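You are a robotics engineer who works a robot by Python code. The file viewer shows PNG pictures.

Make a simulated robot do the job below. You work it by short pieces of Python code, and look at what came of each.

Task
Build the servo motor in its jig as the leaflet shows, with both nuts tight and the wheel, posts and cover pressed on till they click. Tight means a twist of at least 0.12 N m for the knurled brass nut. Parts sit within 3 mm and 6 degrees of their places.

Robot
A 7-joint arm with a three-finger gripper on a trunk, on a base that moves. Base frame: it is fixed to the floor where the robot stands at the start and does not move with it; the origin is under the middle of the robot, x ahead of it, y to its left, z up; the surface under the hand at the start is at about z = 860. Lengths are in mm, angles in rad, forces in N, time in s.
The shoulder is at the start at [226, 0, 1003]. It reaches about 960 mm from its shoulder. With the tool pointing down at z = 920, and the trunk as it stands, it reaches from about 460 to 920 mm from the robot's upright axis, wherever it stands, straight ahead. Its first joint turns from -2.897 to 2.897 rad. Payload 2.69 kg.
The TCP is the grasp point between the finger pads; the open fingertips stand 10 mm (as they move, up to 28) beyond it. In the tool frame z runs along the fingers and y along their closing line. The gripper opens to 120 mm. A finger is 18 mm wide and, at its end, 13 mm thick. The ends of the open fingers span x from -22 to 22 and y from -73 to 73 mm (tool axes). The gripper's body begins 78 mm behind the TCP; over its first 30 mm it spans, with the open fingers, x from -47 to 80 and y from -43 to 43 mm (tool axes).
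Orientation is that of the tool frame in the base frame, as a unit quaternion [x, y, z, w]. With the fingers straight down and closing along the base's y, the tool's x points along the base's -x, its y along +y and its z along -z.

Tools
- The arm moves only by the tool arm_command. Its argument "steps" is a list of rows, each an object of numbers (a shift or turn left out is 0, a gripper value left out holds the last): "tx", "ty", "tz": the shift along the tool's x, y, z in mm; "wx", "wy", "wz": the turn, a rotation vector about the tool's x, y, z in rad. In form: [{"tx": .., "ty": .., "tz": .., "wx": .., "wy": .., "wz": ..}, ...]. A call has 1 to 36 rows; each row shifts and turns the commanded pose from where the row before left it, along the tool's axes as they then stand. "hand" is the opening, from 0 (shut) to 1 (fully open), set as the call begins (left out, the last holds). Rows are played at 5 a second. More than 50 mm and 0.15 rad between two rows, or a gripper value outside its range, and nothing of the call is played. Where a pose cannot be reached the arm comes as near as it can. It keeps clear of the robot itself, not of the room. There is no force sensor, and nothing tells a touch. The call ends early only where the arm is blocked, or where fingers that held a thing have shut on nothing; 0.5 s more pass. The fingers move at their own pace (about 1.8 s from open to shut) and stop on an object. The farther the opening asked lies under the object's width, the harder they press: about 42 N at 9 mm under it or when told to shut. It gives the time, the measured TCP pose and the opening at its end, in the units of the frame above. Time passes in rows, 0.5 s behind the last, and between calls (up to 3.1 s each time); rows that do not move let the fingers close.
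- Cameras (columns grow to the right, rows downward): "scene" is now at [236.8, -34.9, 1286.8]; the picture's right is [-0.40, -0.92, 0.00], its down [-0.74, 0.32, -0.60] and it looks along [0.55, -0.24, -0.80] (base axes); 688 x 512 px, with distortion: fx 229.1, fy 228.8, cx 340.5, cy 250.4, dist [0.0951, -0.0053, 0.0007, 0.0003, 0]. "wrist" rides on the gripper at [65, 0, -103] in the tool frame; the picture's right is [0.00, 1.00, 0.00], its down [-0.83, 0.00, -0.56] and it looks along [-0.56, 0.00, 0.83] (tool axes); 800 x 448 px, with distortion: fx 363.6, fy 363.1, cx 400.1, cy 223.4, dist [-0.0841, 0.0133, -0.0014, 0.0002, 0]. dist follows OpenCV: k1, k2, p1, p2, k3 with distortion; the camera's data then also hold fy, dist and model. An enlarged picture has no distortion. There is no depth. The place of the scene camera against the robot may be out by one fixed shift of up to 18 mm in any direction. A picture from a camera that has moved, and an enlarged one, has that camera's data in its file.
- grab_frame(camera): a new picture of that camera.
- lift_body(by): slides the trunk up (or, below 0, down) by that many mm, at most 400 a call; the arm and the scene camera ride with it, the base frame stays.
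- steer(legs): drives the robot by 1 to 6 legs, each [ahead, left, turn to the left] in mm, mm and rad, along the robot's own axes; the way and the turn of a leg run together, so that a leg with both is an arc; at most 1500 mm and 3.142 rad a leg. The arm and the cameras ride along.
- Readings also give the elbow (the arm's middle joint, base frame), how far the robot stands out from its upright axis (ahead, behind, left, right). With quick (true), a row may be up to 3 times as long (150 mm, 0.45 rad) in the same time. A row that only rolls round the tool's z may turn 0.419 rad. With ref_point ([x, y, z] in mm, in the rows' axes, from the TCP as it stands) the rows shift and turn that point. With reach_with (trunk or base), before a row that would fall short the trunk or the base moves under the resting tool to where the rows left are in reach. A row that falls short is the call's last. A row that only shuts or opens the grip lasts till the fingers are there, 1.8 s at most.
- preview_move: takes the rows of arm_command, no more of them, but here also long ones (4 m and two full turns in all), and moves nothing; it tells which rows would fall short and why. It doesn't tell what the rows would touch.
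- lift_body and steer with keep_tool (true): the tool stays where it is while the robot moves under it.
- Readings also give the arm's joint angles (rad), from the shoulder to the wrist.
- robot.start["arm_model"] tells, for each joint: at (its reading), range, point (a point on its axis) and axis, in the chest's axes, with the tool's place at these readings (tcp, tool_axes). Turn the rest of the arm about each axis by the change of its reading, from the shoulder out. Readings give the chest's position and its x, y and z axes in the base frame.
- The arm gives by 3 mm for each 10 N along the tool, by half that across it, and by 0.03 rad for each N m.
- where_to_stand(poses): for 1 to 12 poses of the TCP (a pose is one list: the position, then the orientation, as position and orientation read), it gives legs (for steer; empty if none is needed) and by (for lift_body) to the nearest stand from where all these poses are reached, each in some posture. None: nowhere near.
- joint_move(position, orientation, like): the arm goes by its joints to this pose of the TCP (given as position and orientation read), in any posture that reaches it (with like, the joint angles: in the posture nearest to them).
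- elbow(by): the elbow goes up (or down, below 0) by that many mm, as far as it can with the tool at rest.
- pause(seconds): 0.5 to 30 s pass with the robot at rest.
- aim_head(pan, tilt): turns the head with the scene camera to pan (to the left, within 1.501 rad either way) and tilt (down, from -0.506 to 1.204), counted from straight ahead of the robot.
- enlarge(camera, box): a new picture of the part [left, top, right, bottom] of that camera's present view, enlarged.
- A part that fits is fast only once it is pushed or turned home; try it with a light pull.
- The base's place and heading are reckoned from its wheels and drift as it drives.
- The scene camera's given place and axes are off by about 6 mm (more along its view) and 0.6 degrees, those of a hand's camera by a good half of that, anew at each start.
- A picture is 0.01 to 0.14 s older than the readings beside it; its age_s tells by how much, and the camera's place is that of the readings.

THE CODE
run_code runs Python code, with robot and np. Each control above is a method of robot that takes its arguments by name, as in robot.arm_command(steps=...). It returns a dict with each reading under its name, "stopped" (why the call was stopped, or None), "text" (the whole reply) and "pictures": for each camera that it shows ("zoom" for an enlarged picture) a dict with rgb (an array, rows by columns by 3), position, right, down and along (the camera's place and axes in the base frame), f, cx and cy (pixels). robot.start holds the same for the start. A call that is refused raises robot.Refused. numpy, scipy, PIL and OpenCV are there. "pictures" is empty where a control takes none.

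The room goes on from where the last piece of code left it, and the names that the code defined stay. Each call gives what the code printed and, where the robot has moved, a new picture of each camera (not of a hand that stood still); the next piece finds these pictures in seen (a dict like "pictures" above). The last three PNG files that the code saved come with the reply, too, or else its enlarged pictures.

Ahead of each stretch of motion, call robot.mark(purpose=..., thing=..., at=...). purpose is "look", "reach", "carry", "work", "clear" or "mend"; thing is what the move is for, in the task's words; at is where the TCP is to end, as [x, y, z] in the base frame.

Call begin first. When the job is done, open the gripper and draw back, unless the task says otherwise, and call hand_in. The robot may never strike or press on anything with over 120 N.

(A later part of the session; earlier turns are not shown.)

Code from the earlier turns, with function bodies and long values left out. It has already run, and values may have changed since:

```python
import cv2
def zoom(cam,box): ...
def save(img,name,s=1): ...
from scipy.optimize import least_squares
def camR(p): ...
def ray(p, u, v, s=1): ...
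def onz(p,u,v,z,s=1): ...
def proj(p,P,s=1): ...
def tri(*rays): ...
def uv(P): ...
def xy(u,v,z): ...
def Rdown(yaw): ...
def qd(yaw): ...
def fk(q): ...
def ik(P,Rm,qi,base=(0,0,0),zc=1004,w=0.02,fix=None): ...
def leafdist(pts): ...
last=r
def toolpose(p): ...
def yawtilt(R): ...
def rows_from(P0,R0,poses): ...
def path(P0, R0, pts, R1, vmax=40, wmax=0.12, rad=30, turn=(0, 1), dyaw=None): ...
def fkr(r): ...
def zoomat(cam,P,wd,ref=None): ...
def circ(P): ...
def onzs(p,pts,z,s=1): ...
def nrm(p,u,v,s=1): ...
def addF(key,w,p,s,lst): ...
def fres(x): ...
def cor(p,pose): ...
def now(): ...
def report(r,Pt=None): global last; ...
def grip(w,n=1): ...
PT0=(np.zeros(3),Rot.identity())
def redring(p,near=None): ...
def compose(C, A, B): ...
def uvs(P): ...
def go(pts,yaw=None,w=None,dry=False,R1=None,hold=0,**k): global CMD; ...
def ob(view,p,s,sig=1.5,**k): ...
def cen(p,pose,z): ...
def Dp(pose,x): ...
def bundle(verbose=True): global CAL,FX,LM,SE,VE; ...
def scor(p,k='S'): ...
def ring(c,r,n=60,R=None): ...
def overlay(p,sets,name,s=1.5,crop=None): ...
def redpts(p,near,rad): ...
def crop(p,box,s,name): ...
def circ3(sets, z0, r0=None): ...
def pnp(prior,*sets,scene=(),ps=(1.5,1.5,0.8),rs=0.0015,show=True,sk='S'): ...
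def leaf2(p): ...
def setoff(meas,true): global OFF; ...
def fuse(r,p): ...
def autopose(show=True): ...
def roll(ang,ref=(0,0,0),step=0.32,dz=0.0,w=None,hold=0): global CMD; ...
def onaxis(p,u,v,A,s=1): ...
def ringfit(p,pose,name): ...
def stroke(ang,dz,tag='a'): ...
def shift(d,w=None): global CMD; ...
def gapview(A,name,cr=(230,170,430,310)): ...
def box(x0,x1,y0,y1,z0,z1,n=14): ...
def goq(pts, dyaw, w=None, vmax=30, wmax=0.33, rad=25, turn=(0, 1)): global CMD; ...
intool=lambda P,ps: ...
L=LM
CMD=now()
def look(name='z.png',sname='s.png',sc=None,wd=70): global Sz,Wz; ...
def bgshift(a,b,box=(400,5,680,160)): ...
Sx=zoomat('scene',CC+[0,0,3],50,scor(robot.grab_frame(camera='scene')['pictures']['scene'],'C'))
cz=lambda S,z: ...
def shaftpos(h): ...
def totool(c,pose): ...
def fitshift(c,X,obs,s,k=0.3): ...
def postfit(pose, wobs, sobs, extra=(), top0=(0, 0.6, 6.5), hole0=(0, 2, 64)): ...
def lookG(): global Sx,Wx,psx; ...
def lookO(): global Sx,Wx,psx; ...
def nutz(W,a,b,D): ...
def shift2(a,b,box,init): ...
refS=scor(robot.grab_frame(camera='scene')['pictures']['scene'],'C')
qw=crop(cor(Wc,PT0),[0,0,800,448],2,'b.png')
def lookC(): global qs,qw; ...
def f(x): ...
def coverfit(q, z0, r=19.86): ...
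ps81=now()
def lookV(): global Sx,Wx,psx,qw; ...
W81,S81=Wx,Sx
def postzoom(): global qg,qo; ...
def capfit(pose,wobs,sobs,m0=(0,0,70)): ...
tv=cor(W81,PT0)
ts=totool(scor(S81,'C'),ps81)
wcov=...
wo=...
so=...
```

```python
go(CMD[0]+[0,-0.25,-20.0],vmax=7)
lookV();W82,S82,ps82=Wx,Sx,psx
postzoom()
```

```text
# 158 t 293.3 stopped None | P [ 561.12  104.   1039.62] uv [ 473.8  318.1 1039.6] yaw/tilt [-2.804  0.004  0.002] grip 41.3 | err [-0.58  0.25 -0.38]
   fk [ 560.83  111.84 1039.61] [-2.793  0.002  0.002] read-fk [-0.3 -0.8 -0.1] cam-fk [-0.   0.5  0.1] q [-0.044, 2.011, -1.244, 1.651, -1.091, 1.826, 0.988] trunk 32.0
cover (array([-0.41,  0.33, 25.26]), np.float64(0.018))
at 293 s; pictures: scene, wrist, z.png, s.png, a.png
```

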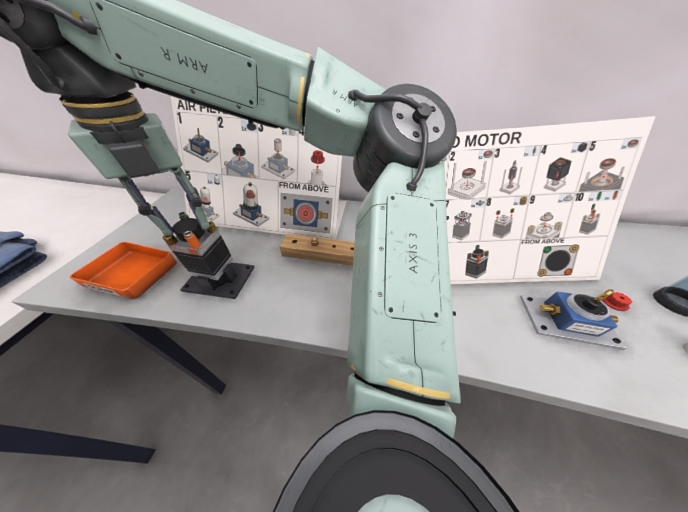

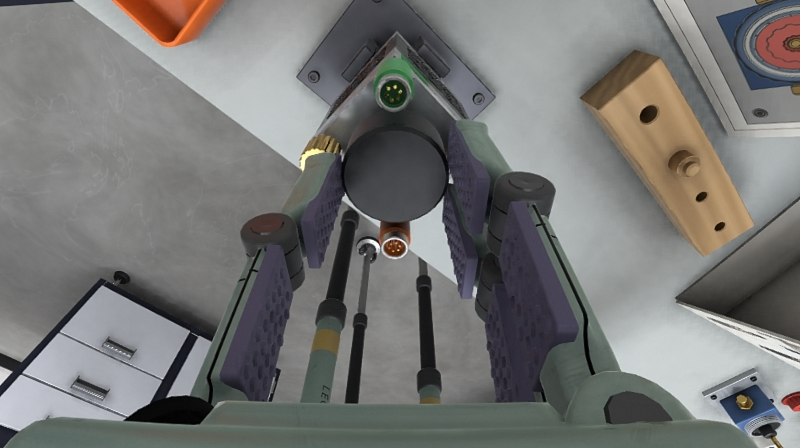

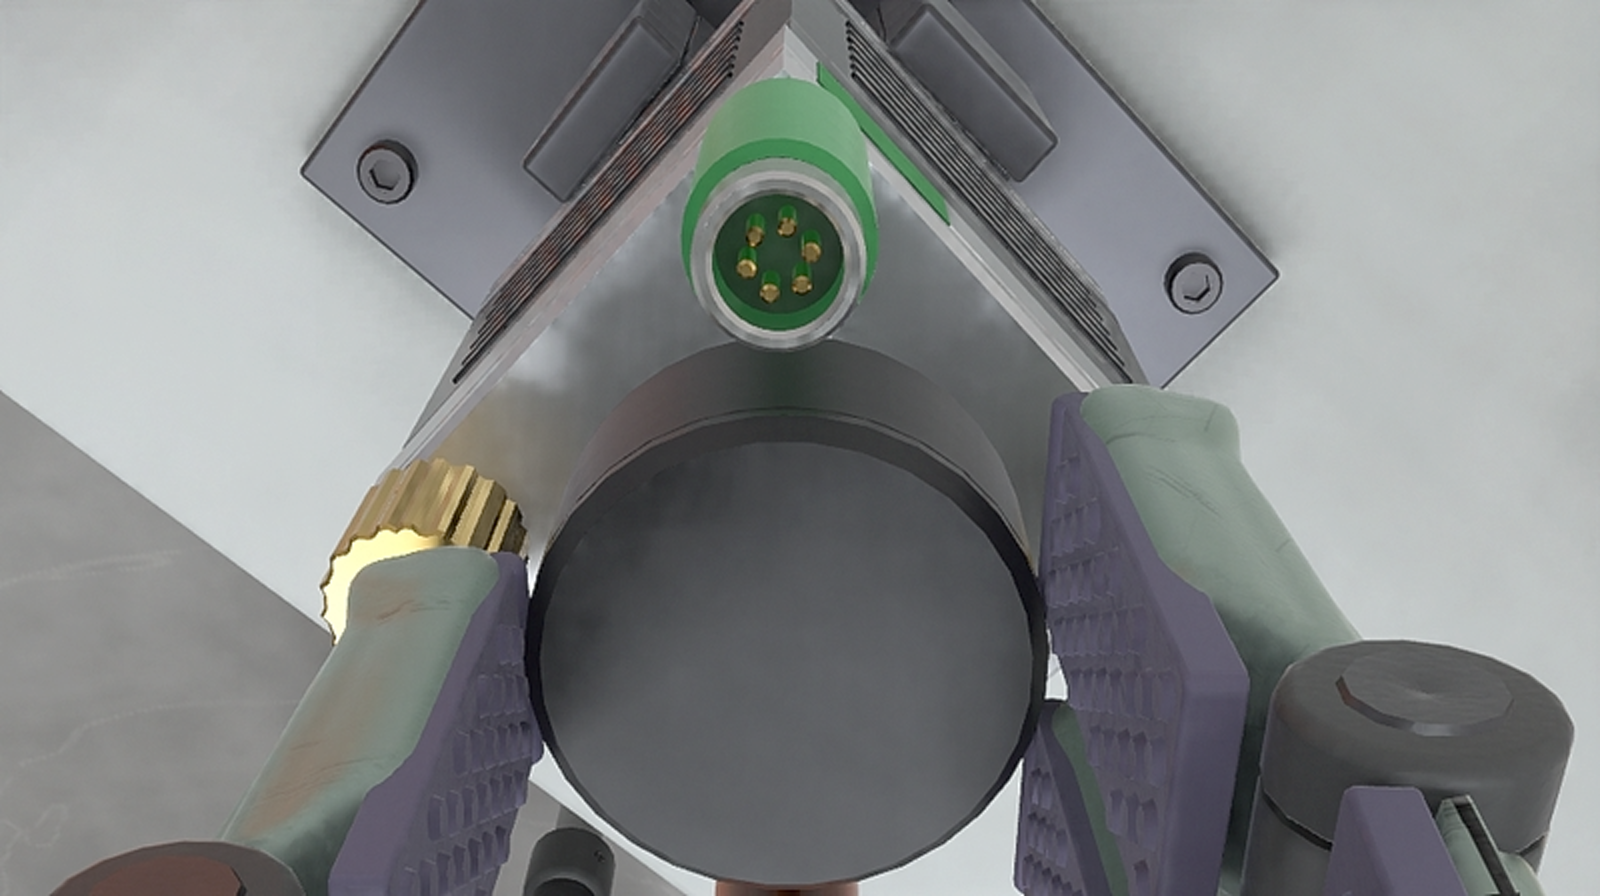

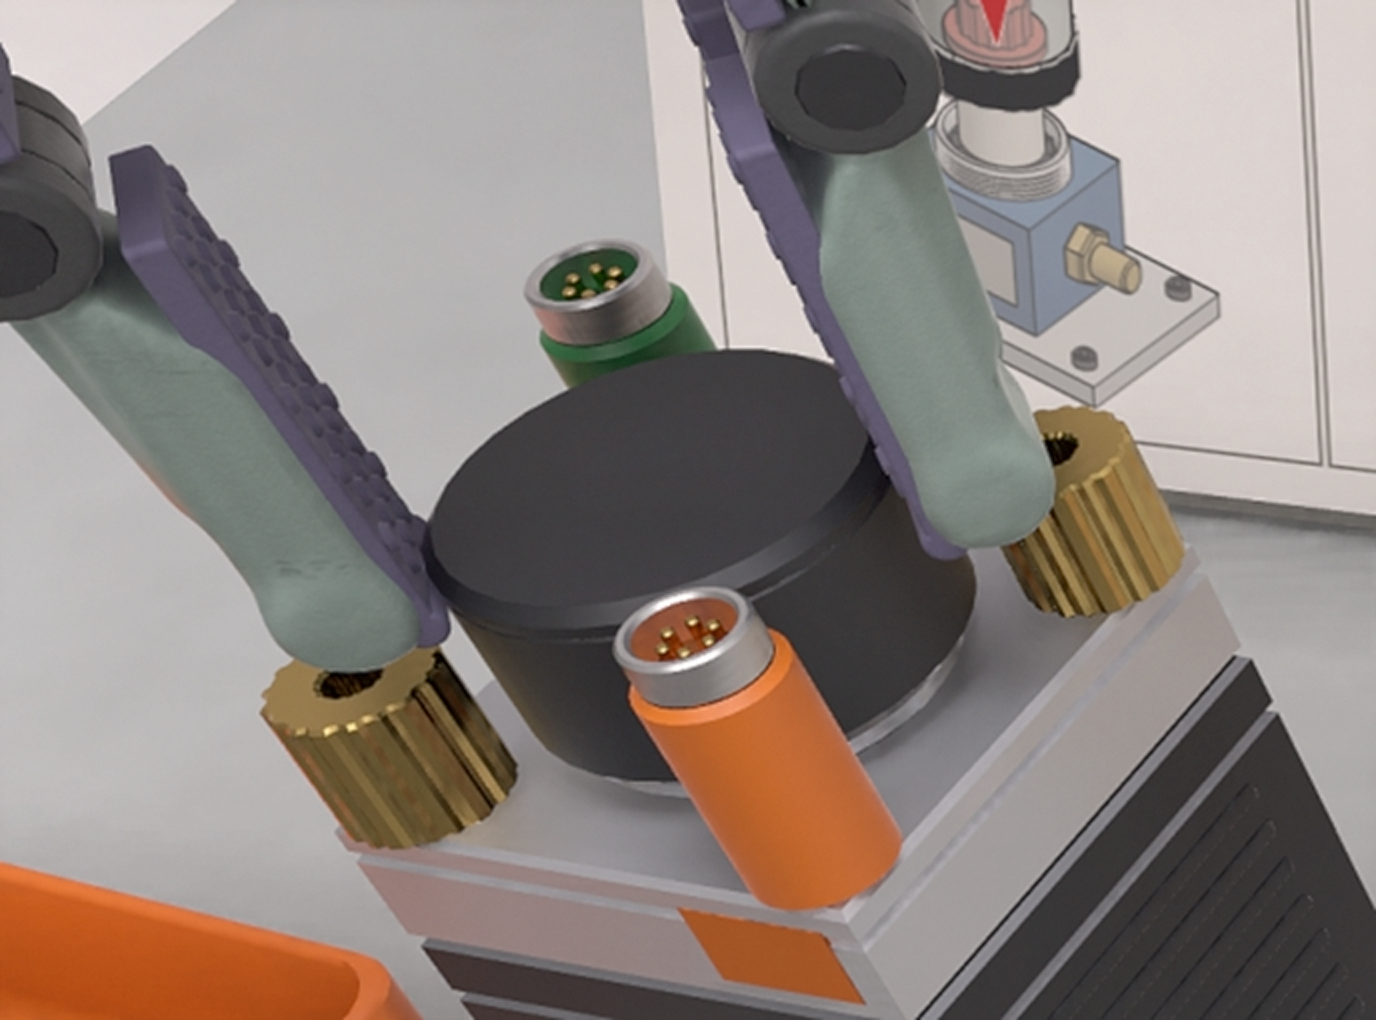

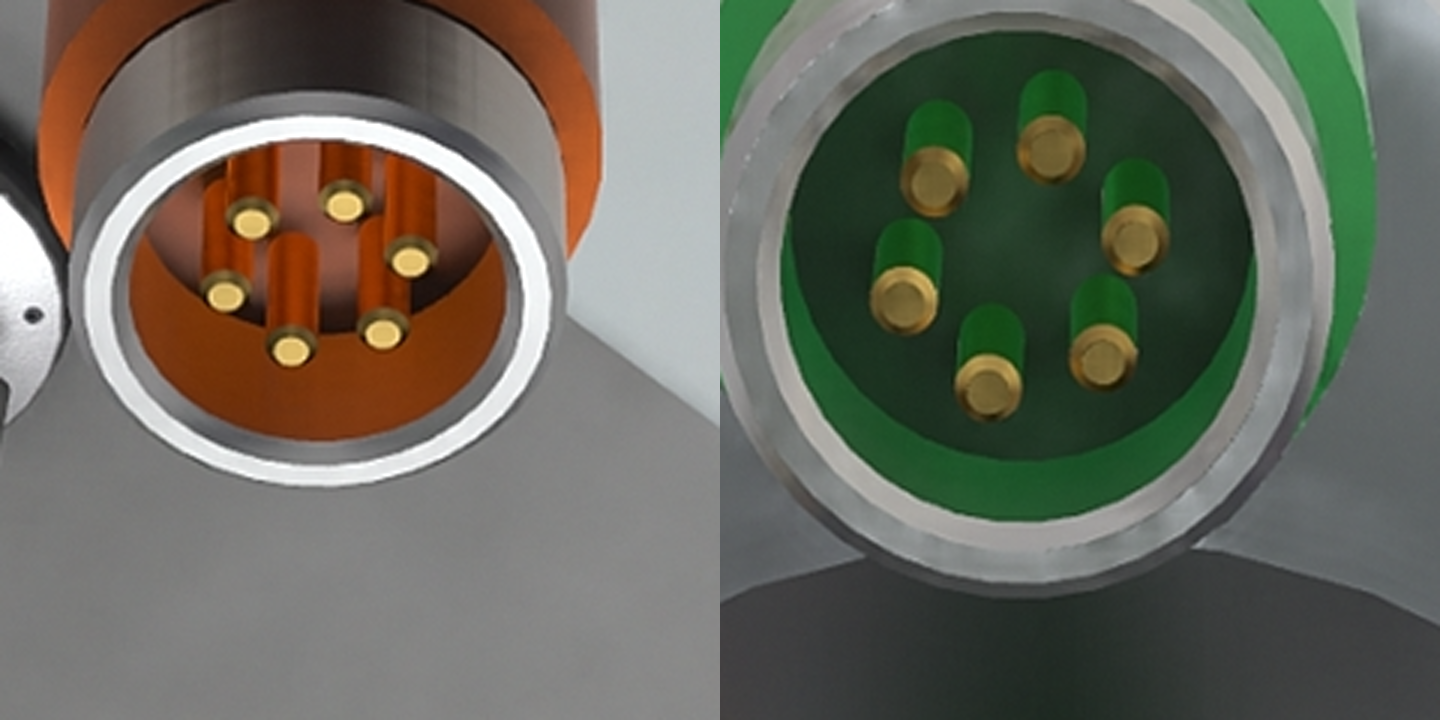

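```python
tv2=cor(W82,PT0);ts=totool(scor(S82,'C'),ps82)
wo=wcov+[(qg,1,'G',[(723,280),(1315,285),(1020,585),(808,498),(1228,500),(810,65),(1232,70)]),(qo,1,'O',[(85,300),(552,298),(318,115),(318,486)]),(tv2,2,'Gf',[(784,78),(730,100),(840,103)])]
so=[(ts,2,'OC',[(683,630)]),(ts,2,'GC',[(589,273)]),(ts,2,'NC',[(352,681)]),(ts,2,'FC',[(1048,453)]),(ts,2,'top',[(433,535),(462,580),(530,604),(620,599),(730,563),(820,506),(866,432),(800,356),(720,350),(620,370),(510,422)]),(ts,2,'bot',[(548,750),(590,773),(660,781),(850,732),(900,698),(950,650),(976,595)]),(ts,2,'Of',[(761,898),(801,910),(851,898),(891,868),(902,843)])]
prC,dC=capfit(ps82,wo,so,m0=(0,0,50))
```

```text
shift [-1.7  -0.8  -1.21] cover top [ 0.26  0.4  23.97] tilt [-0.007  0.003] motor [ 0.92  0.1  51.38] yaw -0.0 sizes [32.23 19.69 21.85 21.2  30.4   5.64 32.39 17.6 ] maxres 3.8 down [-0.004  0.001  1.   ]
cap - cover foot: tool [ 0.8  -0.37  5.56] world [ 0.65  0.62 -5.56]
at 293 s; pictures: none, as the robot has not moved
```

```python
cC=CMD[0].copy()
go([cC+[0.65,0.55,-1.2],cC+[0.65,0.55,-6.0]],vmax=1.6,rad=0.5)
lookV();W83,S83,ps83=Wx,Sx,psx
postzoom()
FB=(530,120,685,215);print('flex',bgshift(S82,S83,FB))
```

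```text
# 159 t 294.8 stopped None | P [ 562.69  104.55 1035.02] uv [ 475.   319.2 1035. ] yaw/tilt [-2.805  0.002  0.004] grip 41.3 | err [0.34 0.25 1.02]
   fk [ 561.99  112.34 1035.03] [-2.795  0.001  0.003] read-fk [0.6 0.2 0.8] cam-fk [ 0.2 -0.3 -0.8] q [-0.045, 2.005, -1.251, 1.655, -1.096, 1.819, 0.99] trunk 32.0
cover (array([-0.43,  0.33, 25.29]), np.float64(0.023))
flex [-1.01  0.66]
at 295 s; pictures: scene, wrist, z.png, s.png, a.png
```

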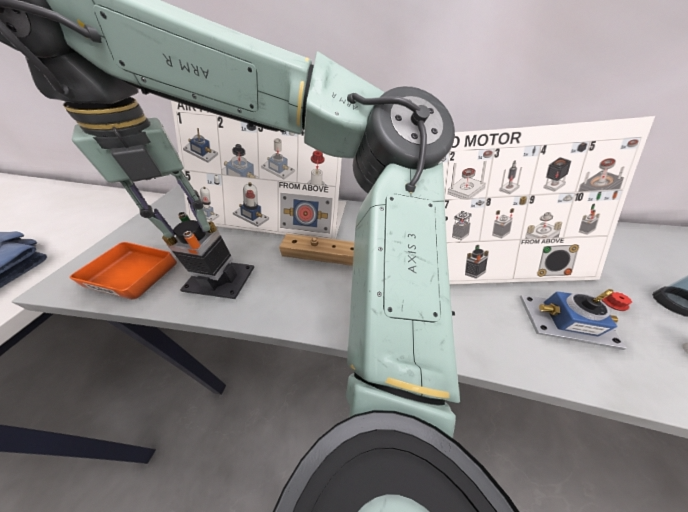

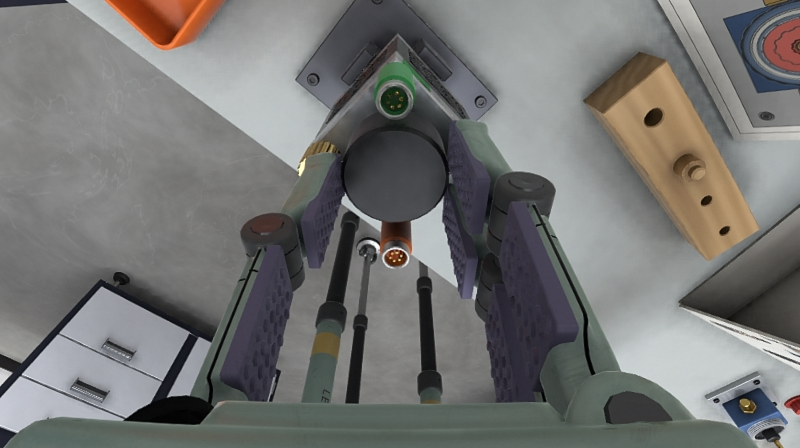

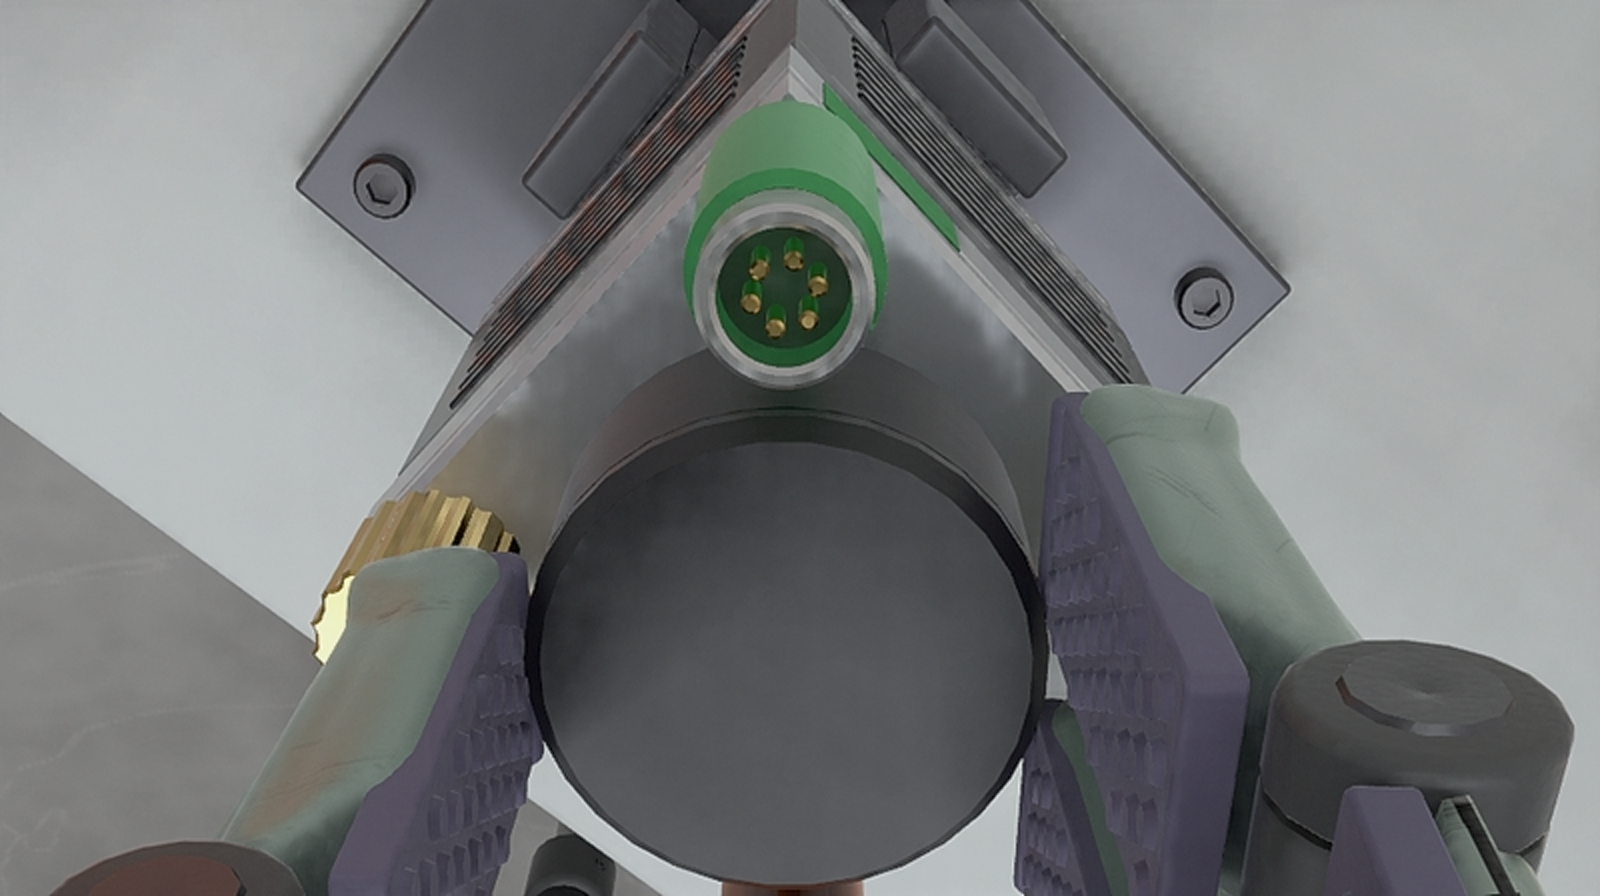

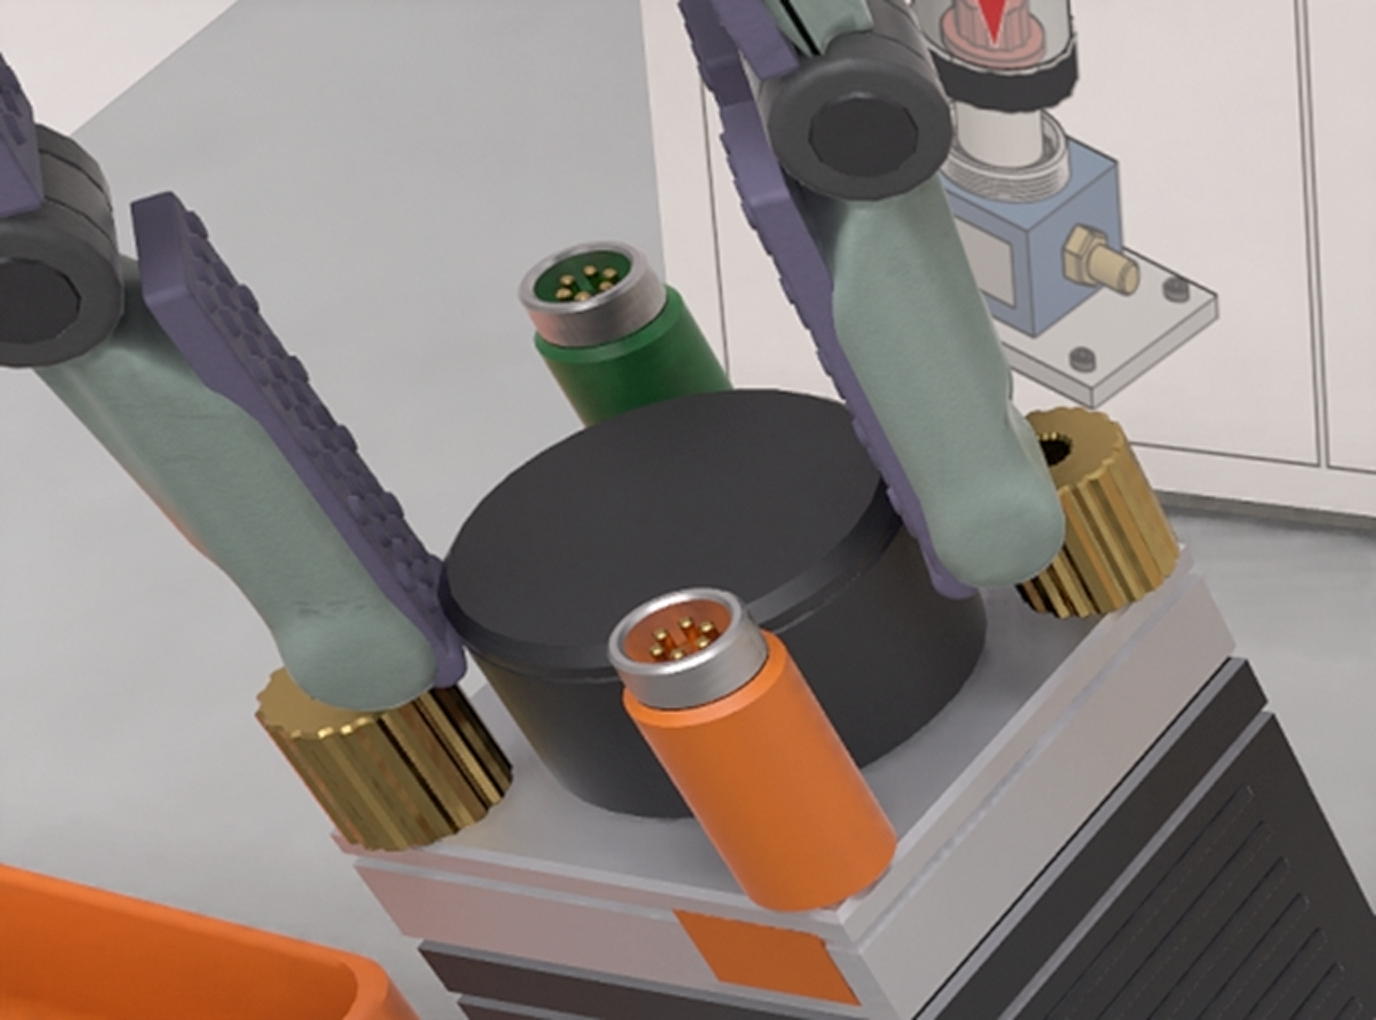

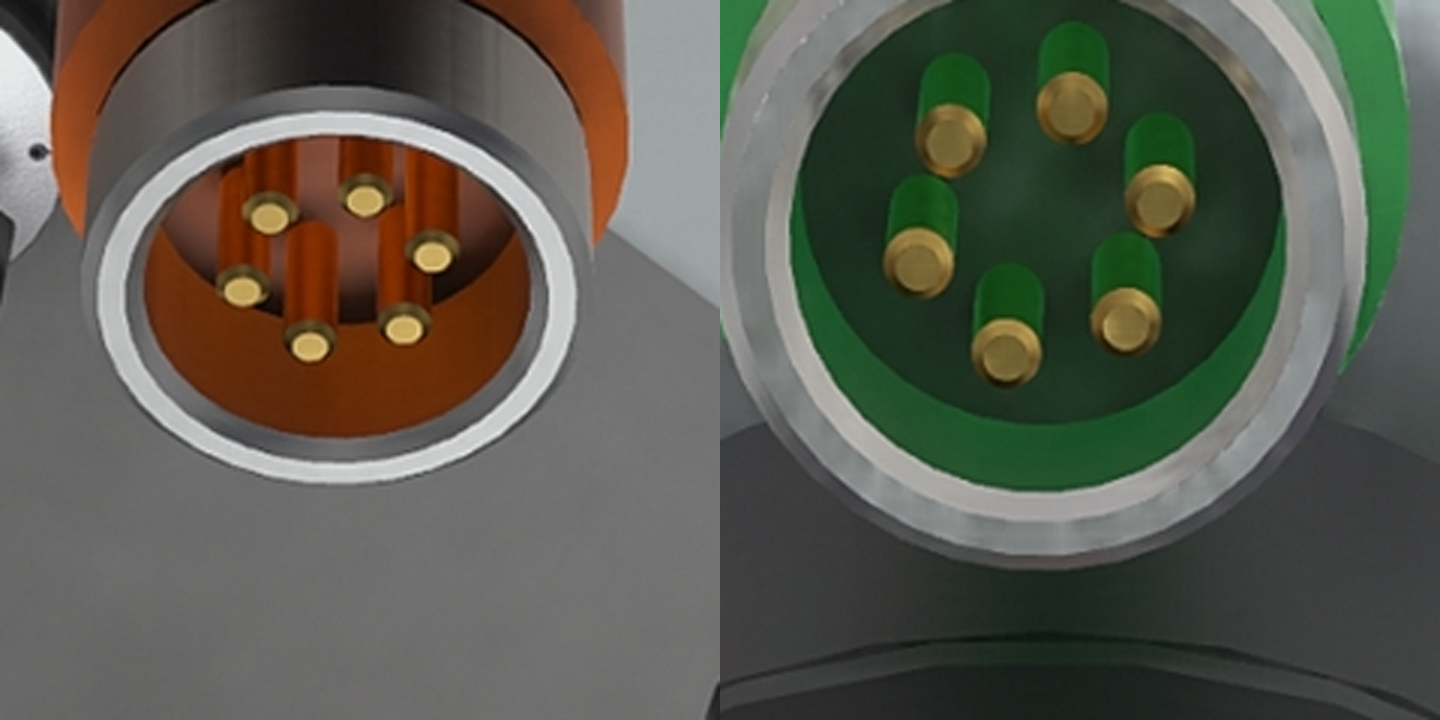

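```python
def motorz(G,O):
    s=least_squares(lambda x:np.r_[np.linalg.norm(onzs(qg,G,x[2])[:,:2]-x[:2]-[32.23,x[3]],axis=1)-5.64,np.linalg.norm(onzs(qo,O,x[2])[:,:2]-x[:2]+[32.23,x[3]],axis=1)-5.64],[0,0,16,0]);return s.x.round(2)
print('post tops in tool',motorz([(734,240),(1342,245),(1038,555),(820,466),(1255,468)],[(97,297),(577,296),(337,111),(337,484)]),'before',prC['G'][0][2].round(2))
qo83,qg83=qo,qg
WB=[218,60,578,282];V83=zoom('wrist',WB)
robot.mark(purpose='work',thing='cover',at=[561.8,103.8,1034.3])
go([CMD[0]+[0,-0.5,-2],CMD[0]+[0.2,-0.6,-10.0]],vmax=3,rad=1)
lookV();W84,S84,ps84=Wx,Sx,psx
V84=zoom('wrist',WB)
postzoom()
print('flex',bgshift(S82,S84,FB))
```

```text
post tops in tool [ 0.46  0.52 14.91 -0.03] before 21.12
# 160 t 296.0 stopped None | P [ 562.61  104.41 1034.57] uv [ 475.   319.1 1034.6] yaw/tilt [-2.805  0.007  0.007] grip 41.3 | err [ 0.06  0.71 10.57]
   fk [ 562.34  111.92 1034.15] [-2.794  0.005  0.008] read-fk [0.2 0.3 1.6] cam-fk [-0.6  0.4 -0.3] q [-0.042, 2.002, -1.251, 1.658, -1.1, 1.813, 0.988] trunk 32.0
cover (array([-0.36,  0.33, 25.2 ]), np.float64(0.02))
flex [1.02 2.79]
at 296 s; pictures: scene, wrist, z.png, s.png, a.png
```

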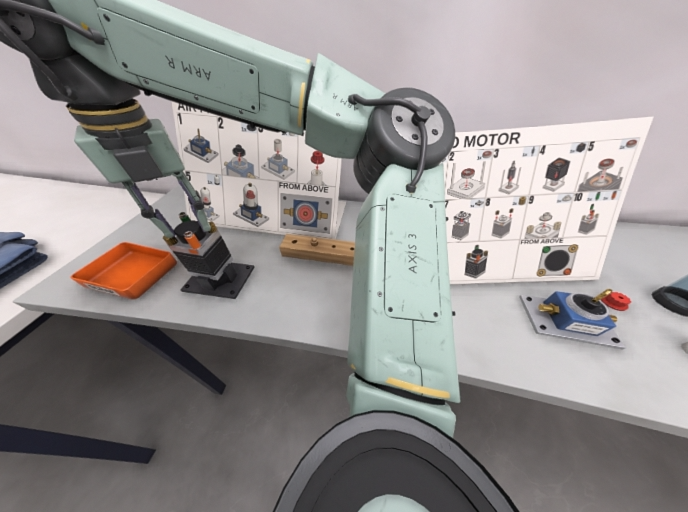

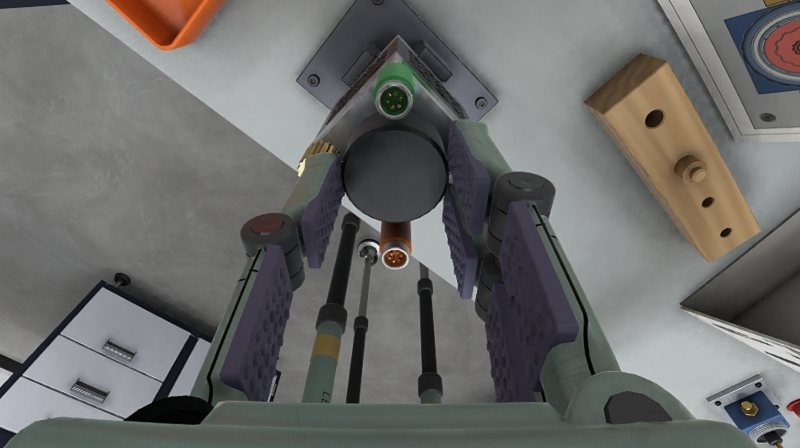

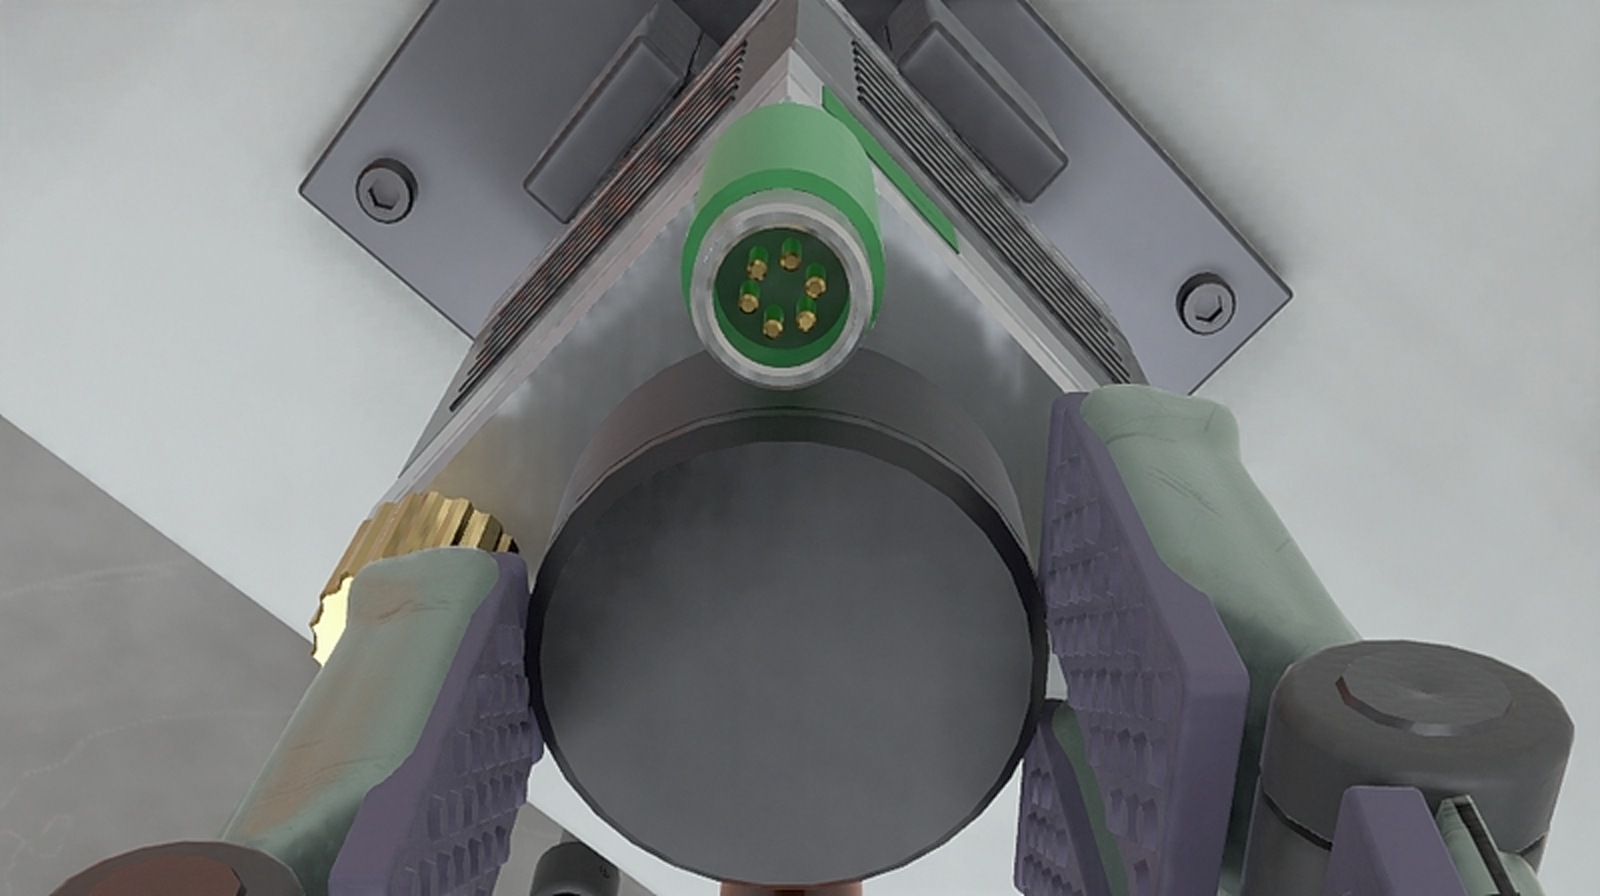

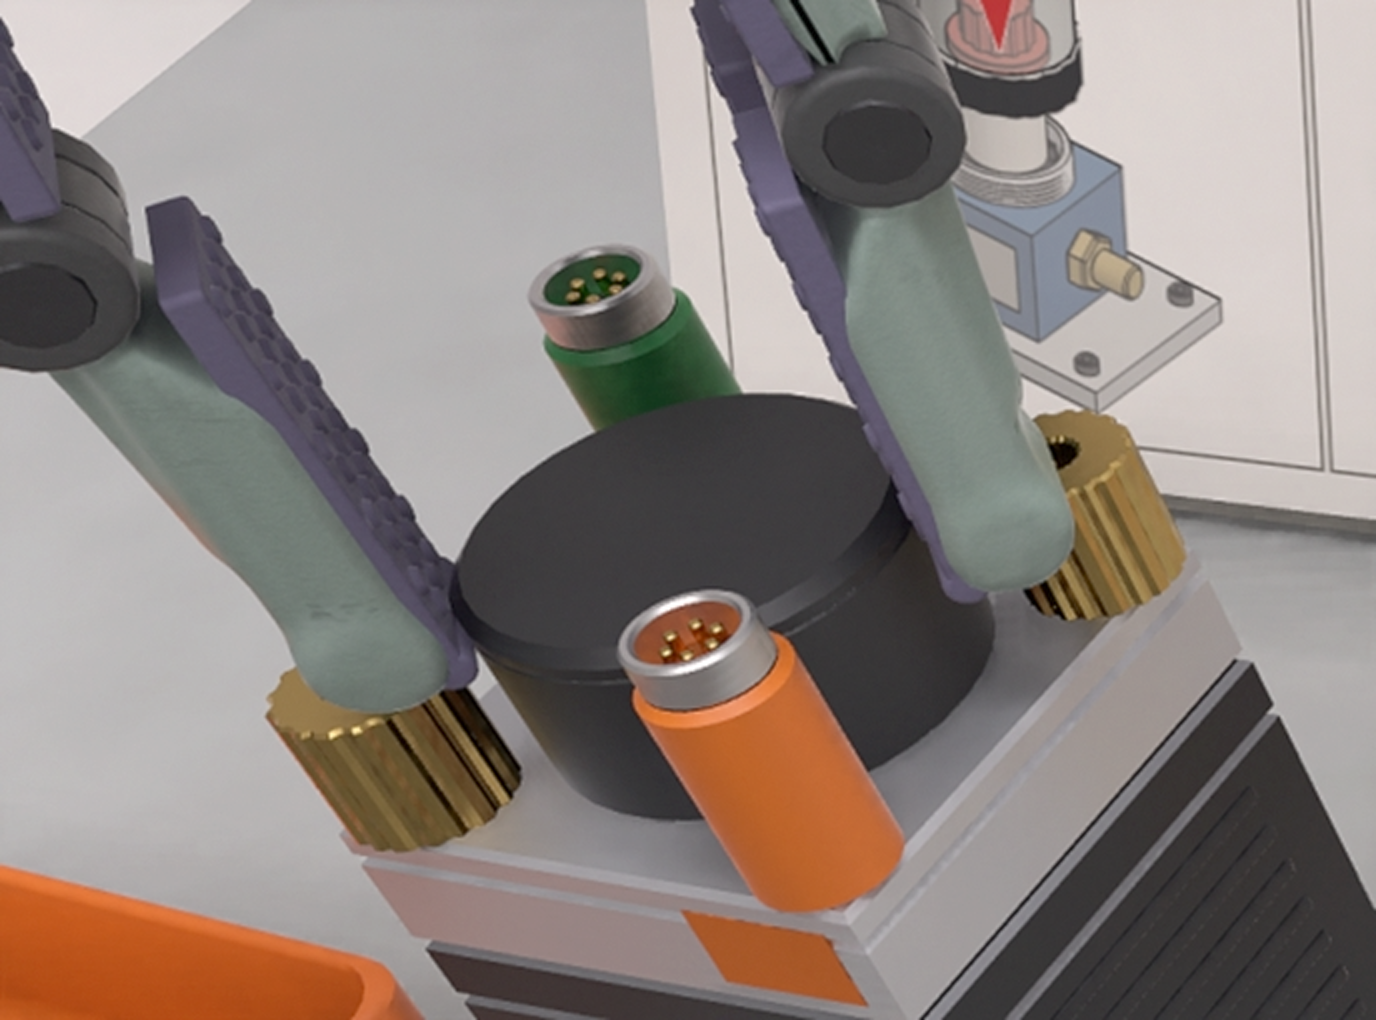

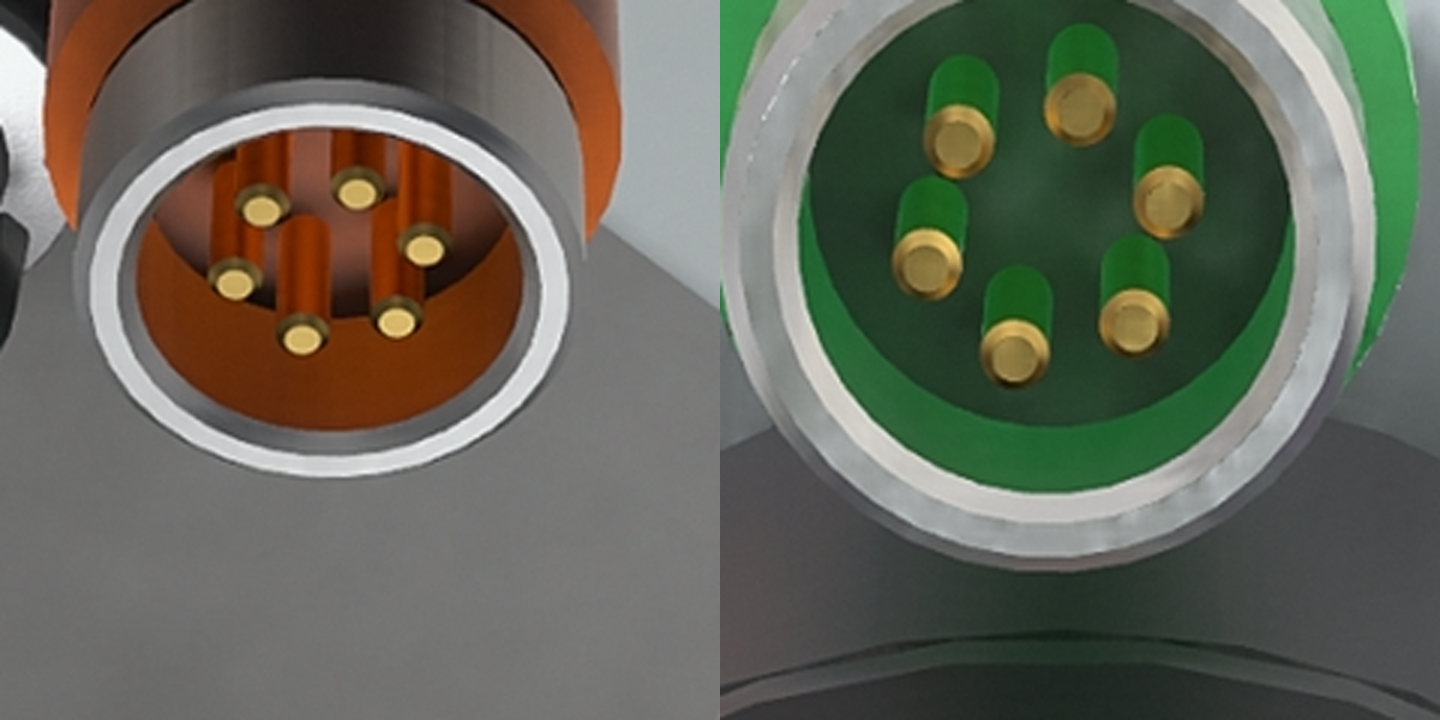

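```python
print('post tops',motorz([(742,242),(1350,247),(1046,557),(828,468),(1263,470)],[(89,290),(569,289),(329,103),(329,477)]))
go([[562.4,103.5,1033.5],[562.4,103.5,1036.1]],vmax=3,rad=1)
lookV();W85,S85,ps85=Wx,Sx,psx
V85=zoom('wrist',WB)
print('flex',bgshift(S82,S85,FB))
def rise(A,B,init=(0,0)):
    t=cor(A,PT0);g=proj(t,[[32.6,0.4,14.9]])[0].astype(int);o=proj(t,[[-31.8,0.4,14.9]])[0].astype(int)
    a=shift2(A,B,(g[0]-34,g[1]-34,g[0]+34,g[1]+34),init);b=shift2(A,B,(o[0]-28,o[1]-24,o[0]+28,o[1]+22),init)
    from scipy.optimize import brentq
    z=brentq(lambda z:onz(t,*(g+a),z)[0]-onz(t,*(o+b),z)[0]-(onz(t,*g,14.9)[0]-onz(t,*o,14.9)[0]),0,40);return a,b,round(z-14.9,2)
print('83->84',rise(V83,V84),'84->85',rise(V84,V85))
```

```text
post tops [ 0.59  0.35 14.4  -0.02]
# 161 t 297.4 stopped None | P [ 562.31  104.38 1034.67] uv [ 474.7  318.9 1034.7] yaw/tilt [-2.805  0.003  0.006] grip 41.3 | err [-0.09  0.88 -1.43]
   fk [ 561.    112.35 1034.5 ] [-2.796  0.001  0.007] read-fk [ 1.6 -0.1  1.2] cam-fk [ 1.  -0.6 -0.7] q [-0.04, 2.005, -1.25, 1.658, -1.094, 1.815, 0.99] trunk 32.0
cover (array([-0.37,  0.33, 25.21]), np.float64(0.027))
flex [-0.38 -0.71]
83->84 (array([-1.04,  0.19], dtype=float32), array([-0.86,  1.1 ], dtype=float32), -0.49) 84->85 (array([-0.06,  0.28], dtype=float32), array([-0.06, -0.01], dtype=float32), 0.09)
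at 297 s; pictures: scene, wrist, z.png, s.png
```

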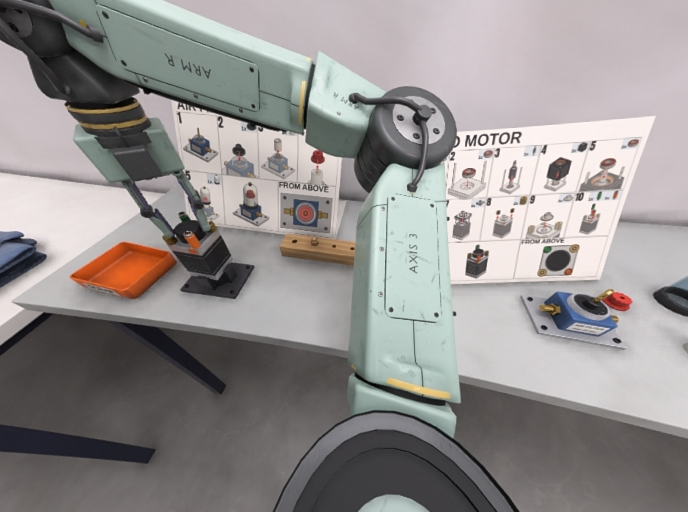

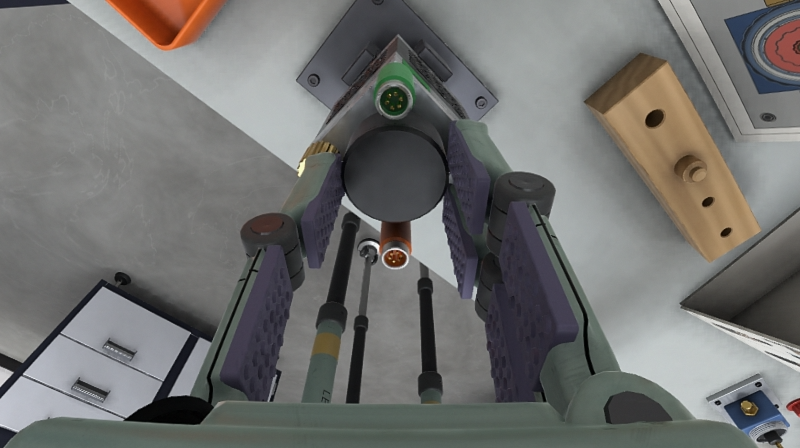

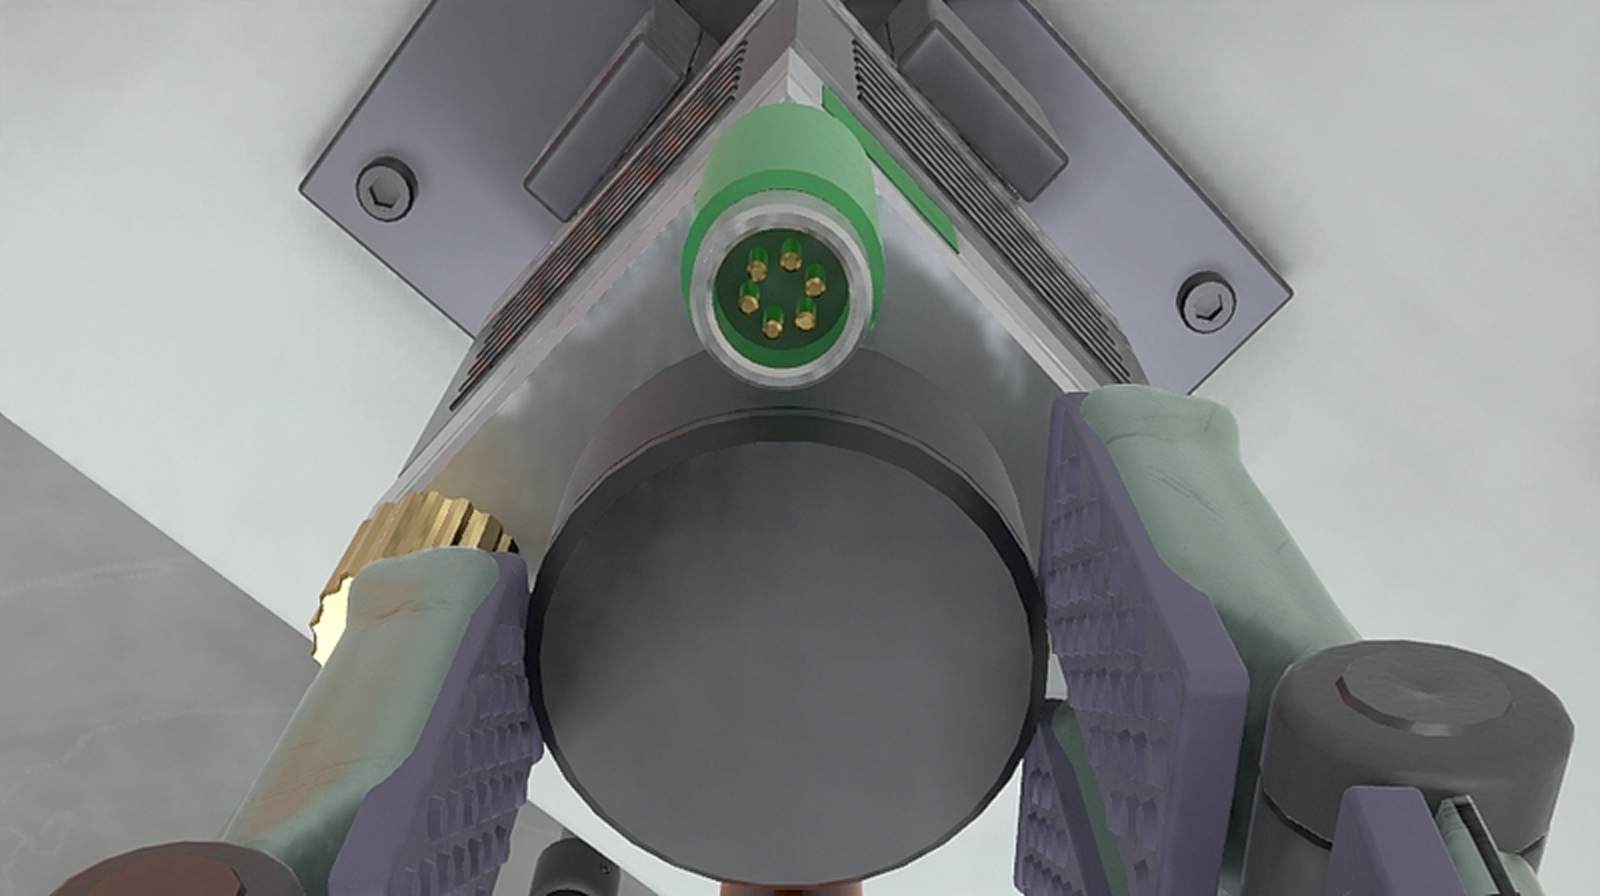

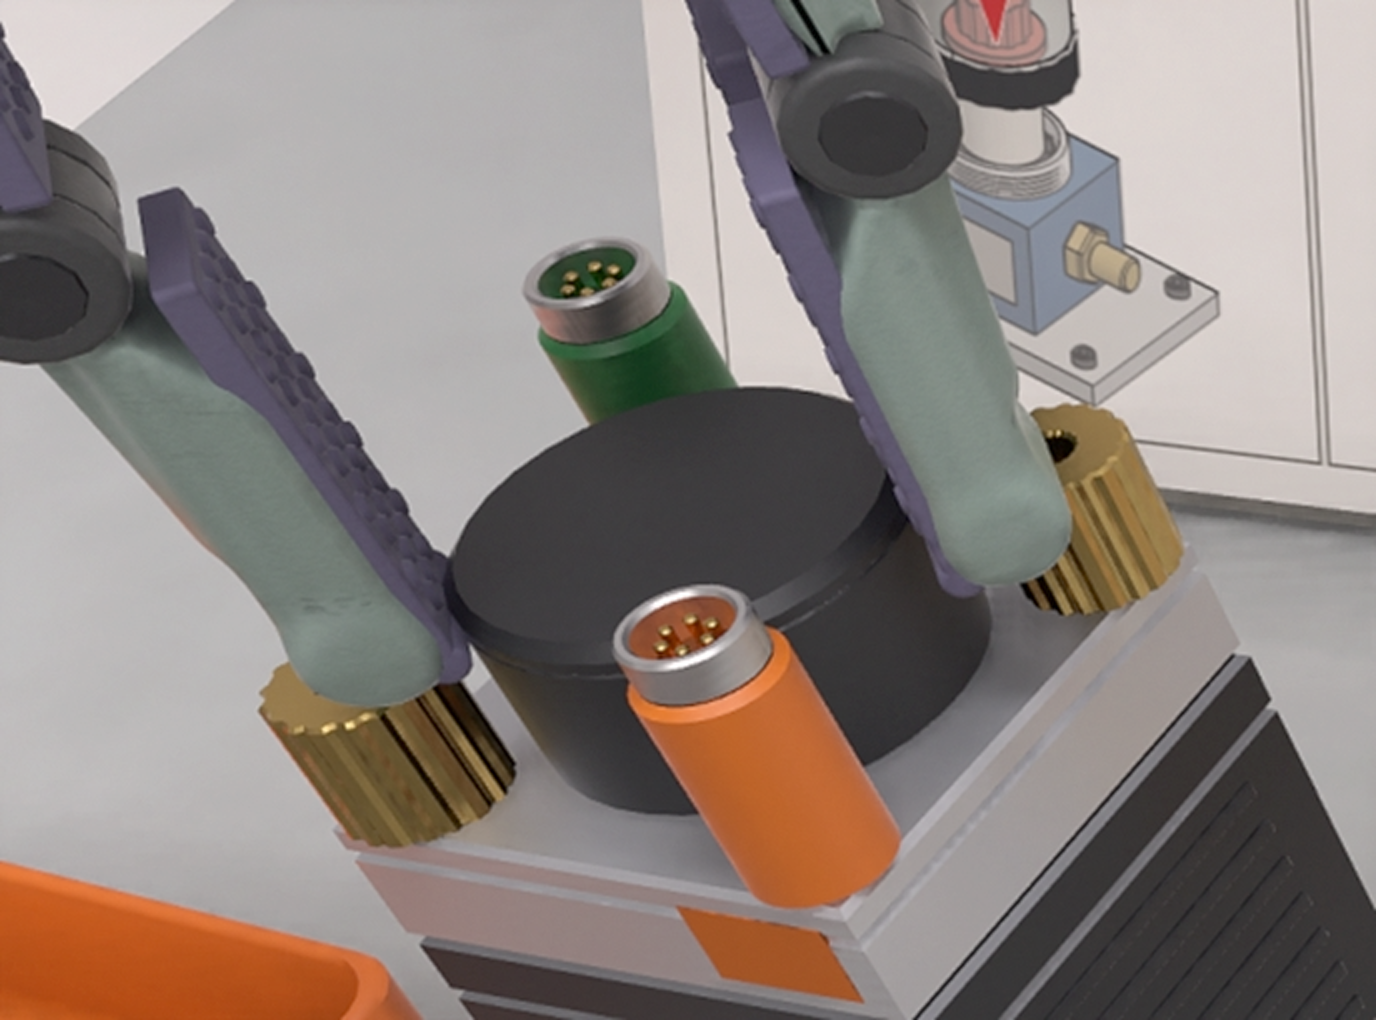

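```python
E=xy(435,190,1140)
robot.mark(purpose='clear',thing='cover',at=[float(v) for v in E])
grip(56)
V86=zoom('wrist',WB)
try: print('hand rise on release',rise(V85,V86))
except Exception as e: print('no fit',e)
if last['grip_width']>50:
    go([CMD[0]+[0,0,85],E],vmax=28,rad=35)
refS=scor(robot.grab_frame(camera='scene')['pictures']['scene'],'C')
F1=zoomat('scene',L['rot5']+[0,0,5],70,refS);save((255*(F1['rgb']/255.0)**0.8).astype(np.uint8),'a.png',1.8)
F2=zoomat('scene',[561,103,935],130,refS);save((255*(F2['rgb']/255.0)**0.7).astype(np.uint8),'b.png',1.8)
F3=zoom('scene',[385,110,665,300]);save(F3['rgb'],'c.png',2)
```

```text
# 162 t 298.2 stopped None | P [ 562.28  103.87 1035.99] uv [ 474.9  318.4 1036. ] yaw/tilt [-2.806  0.003  0.005] grip 56.6 | err None
   fk [ 561.24  111.82 1035.6 ] [-2.796  0.002  0.005] read-fk [ 1.4 -0.8  0.4] cam-fk [0.5 0.2 0.8] q [-0.04, 2.007, -1.25, 1.656, -1.094, 1.817, 0.988] trunk 32.0
hand rise on release (array([ 0.82, -1.8 ], dtype=float32), array([ 0.61, -3.78], dtype=float32), 1.38)
# 163 t 300.7 stopped None | P [ 473.2     2.4  1137.42] uv [ 433.4  190.  1137.4] yaw/tilt [-2.805  0.004  0.007] grip 56.6 | err [-1.48  0.59 -2.58]
   fk [ 473.08    9.29 1137.08] [-2.794  0.002  0.006] read-fk [ 1.3 -0.5  0.4] cam-fk [ 1.5 -0.1  0.6] q [0.271, 2.084, -0.899, 1.784, -0.855, 2.004, 1.019] trunk 32.0
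at 301 s; pictures: scene, wrist, a.png, b.png, c.png
```

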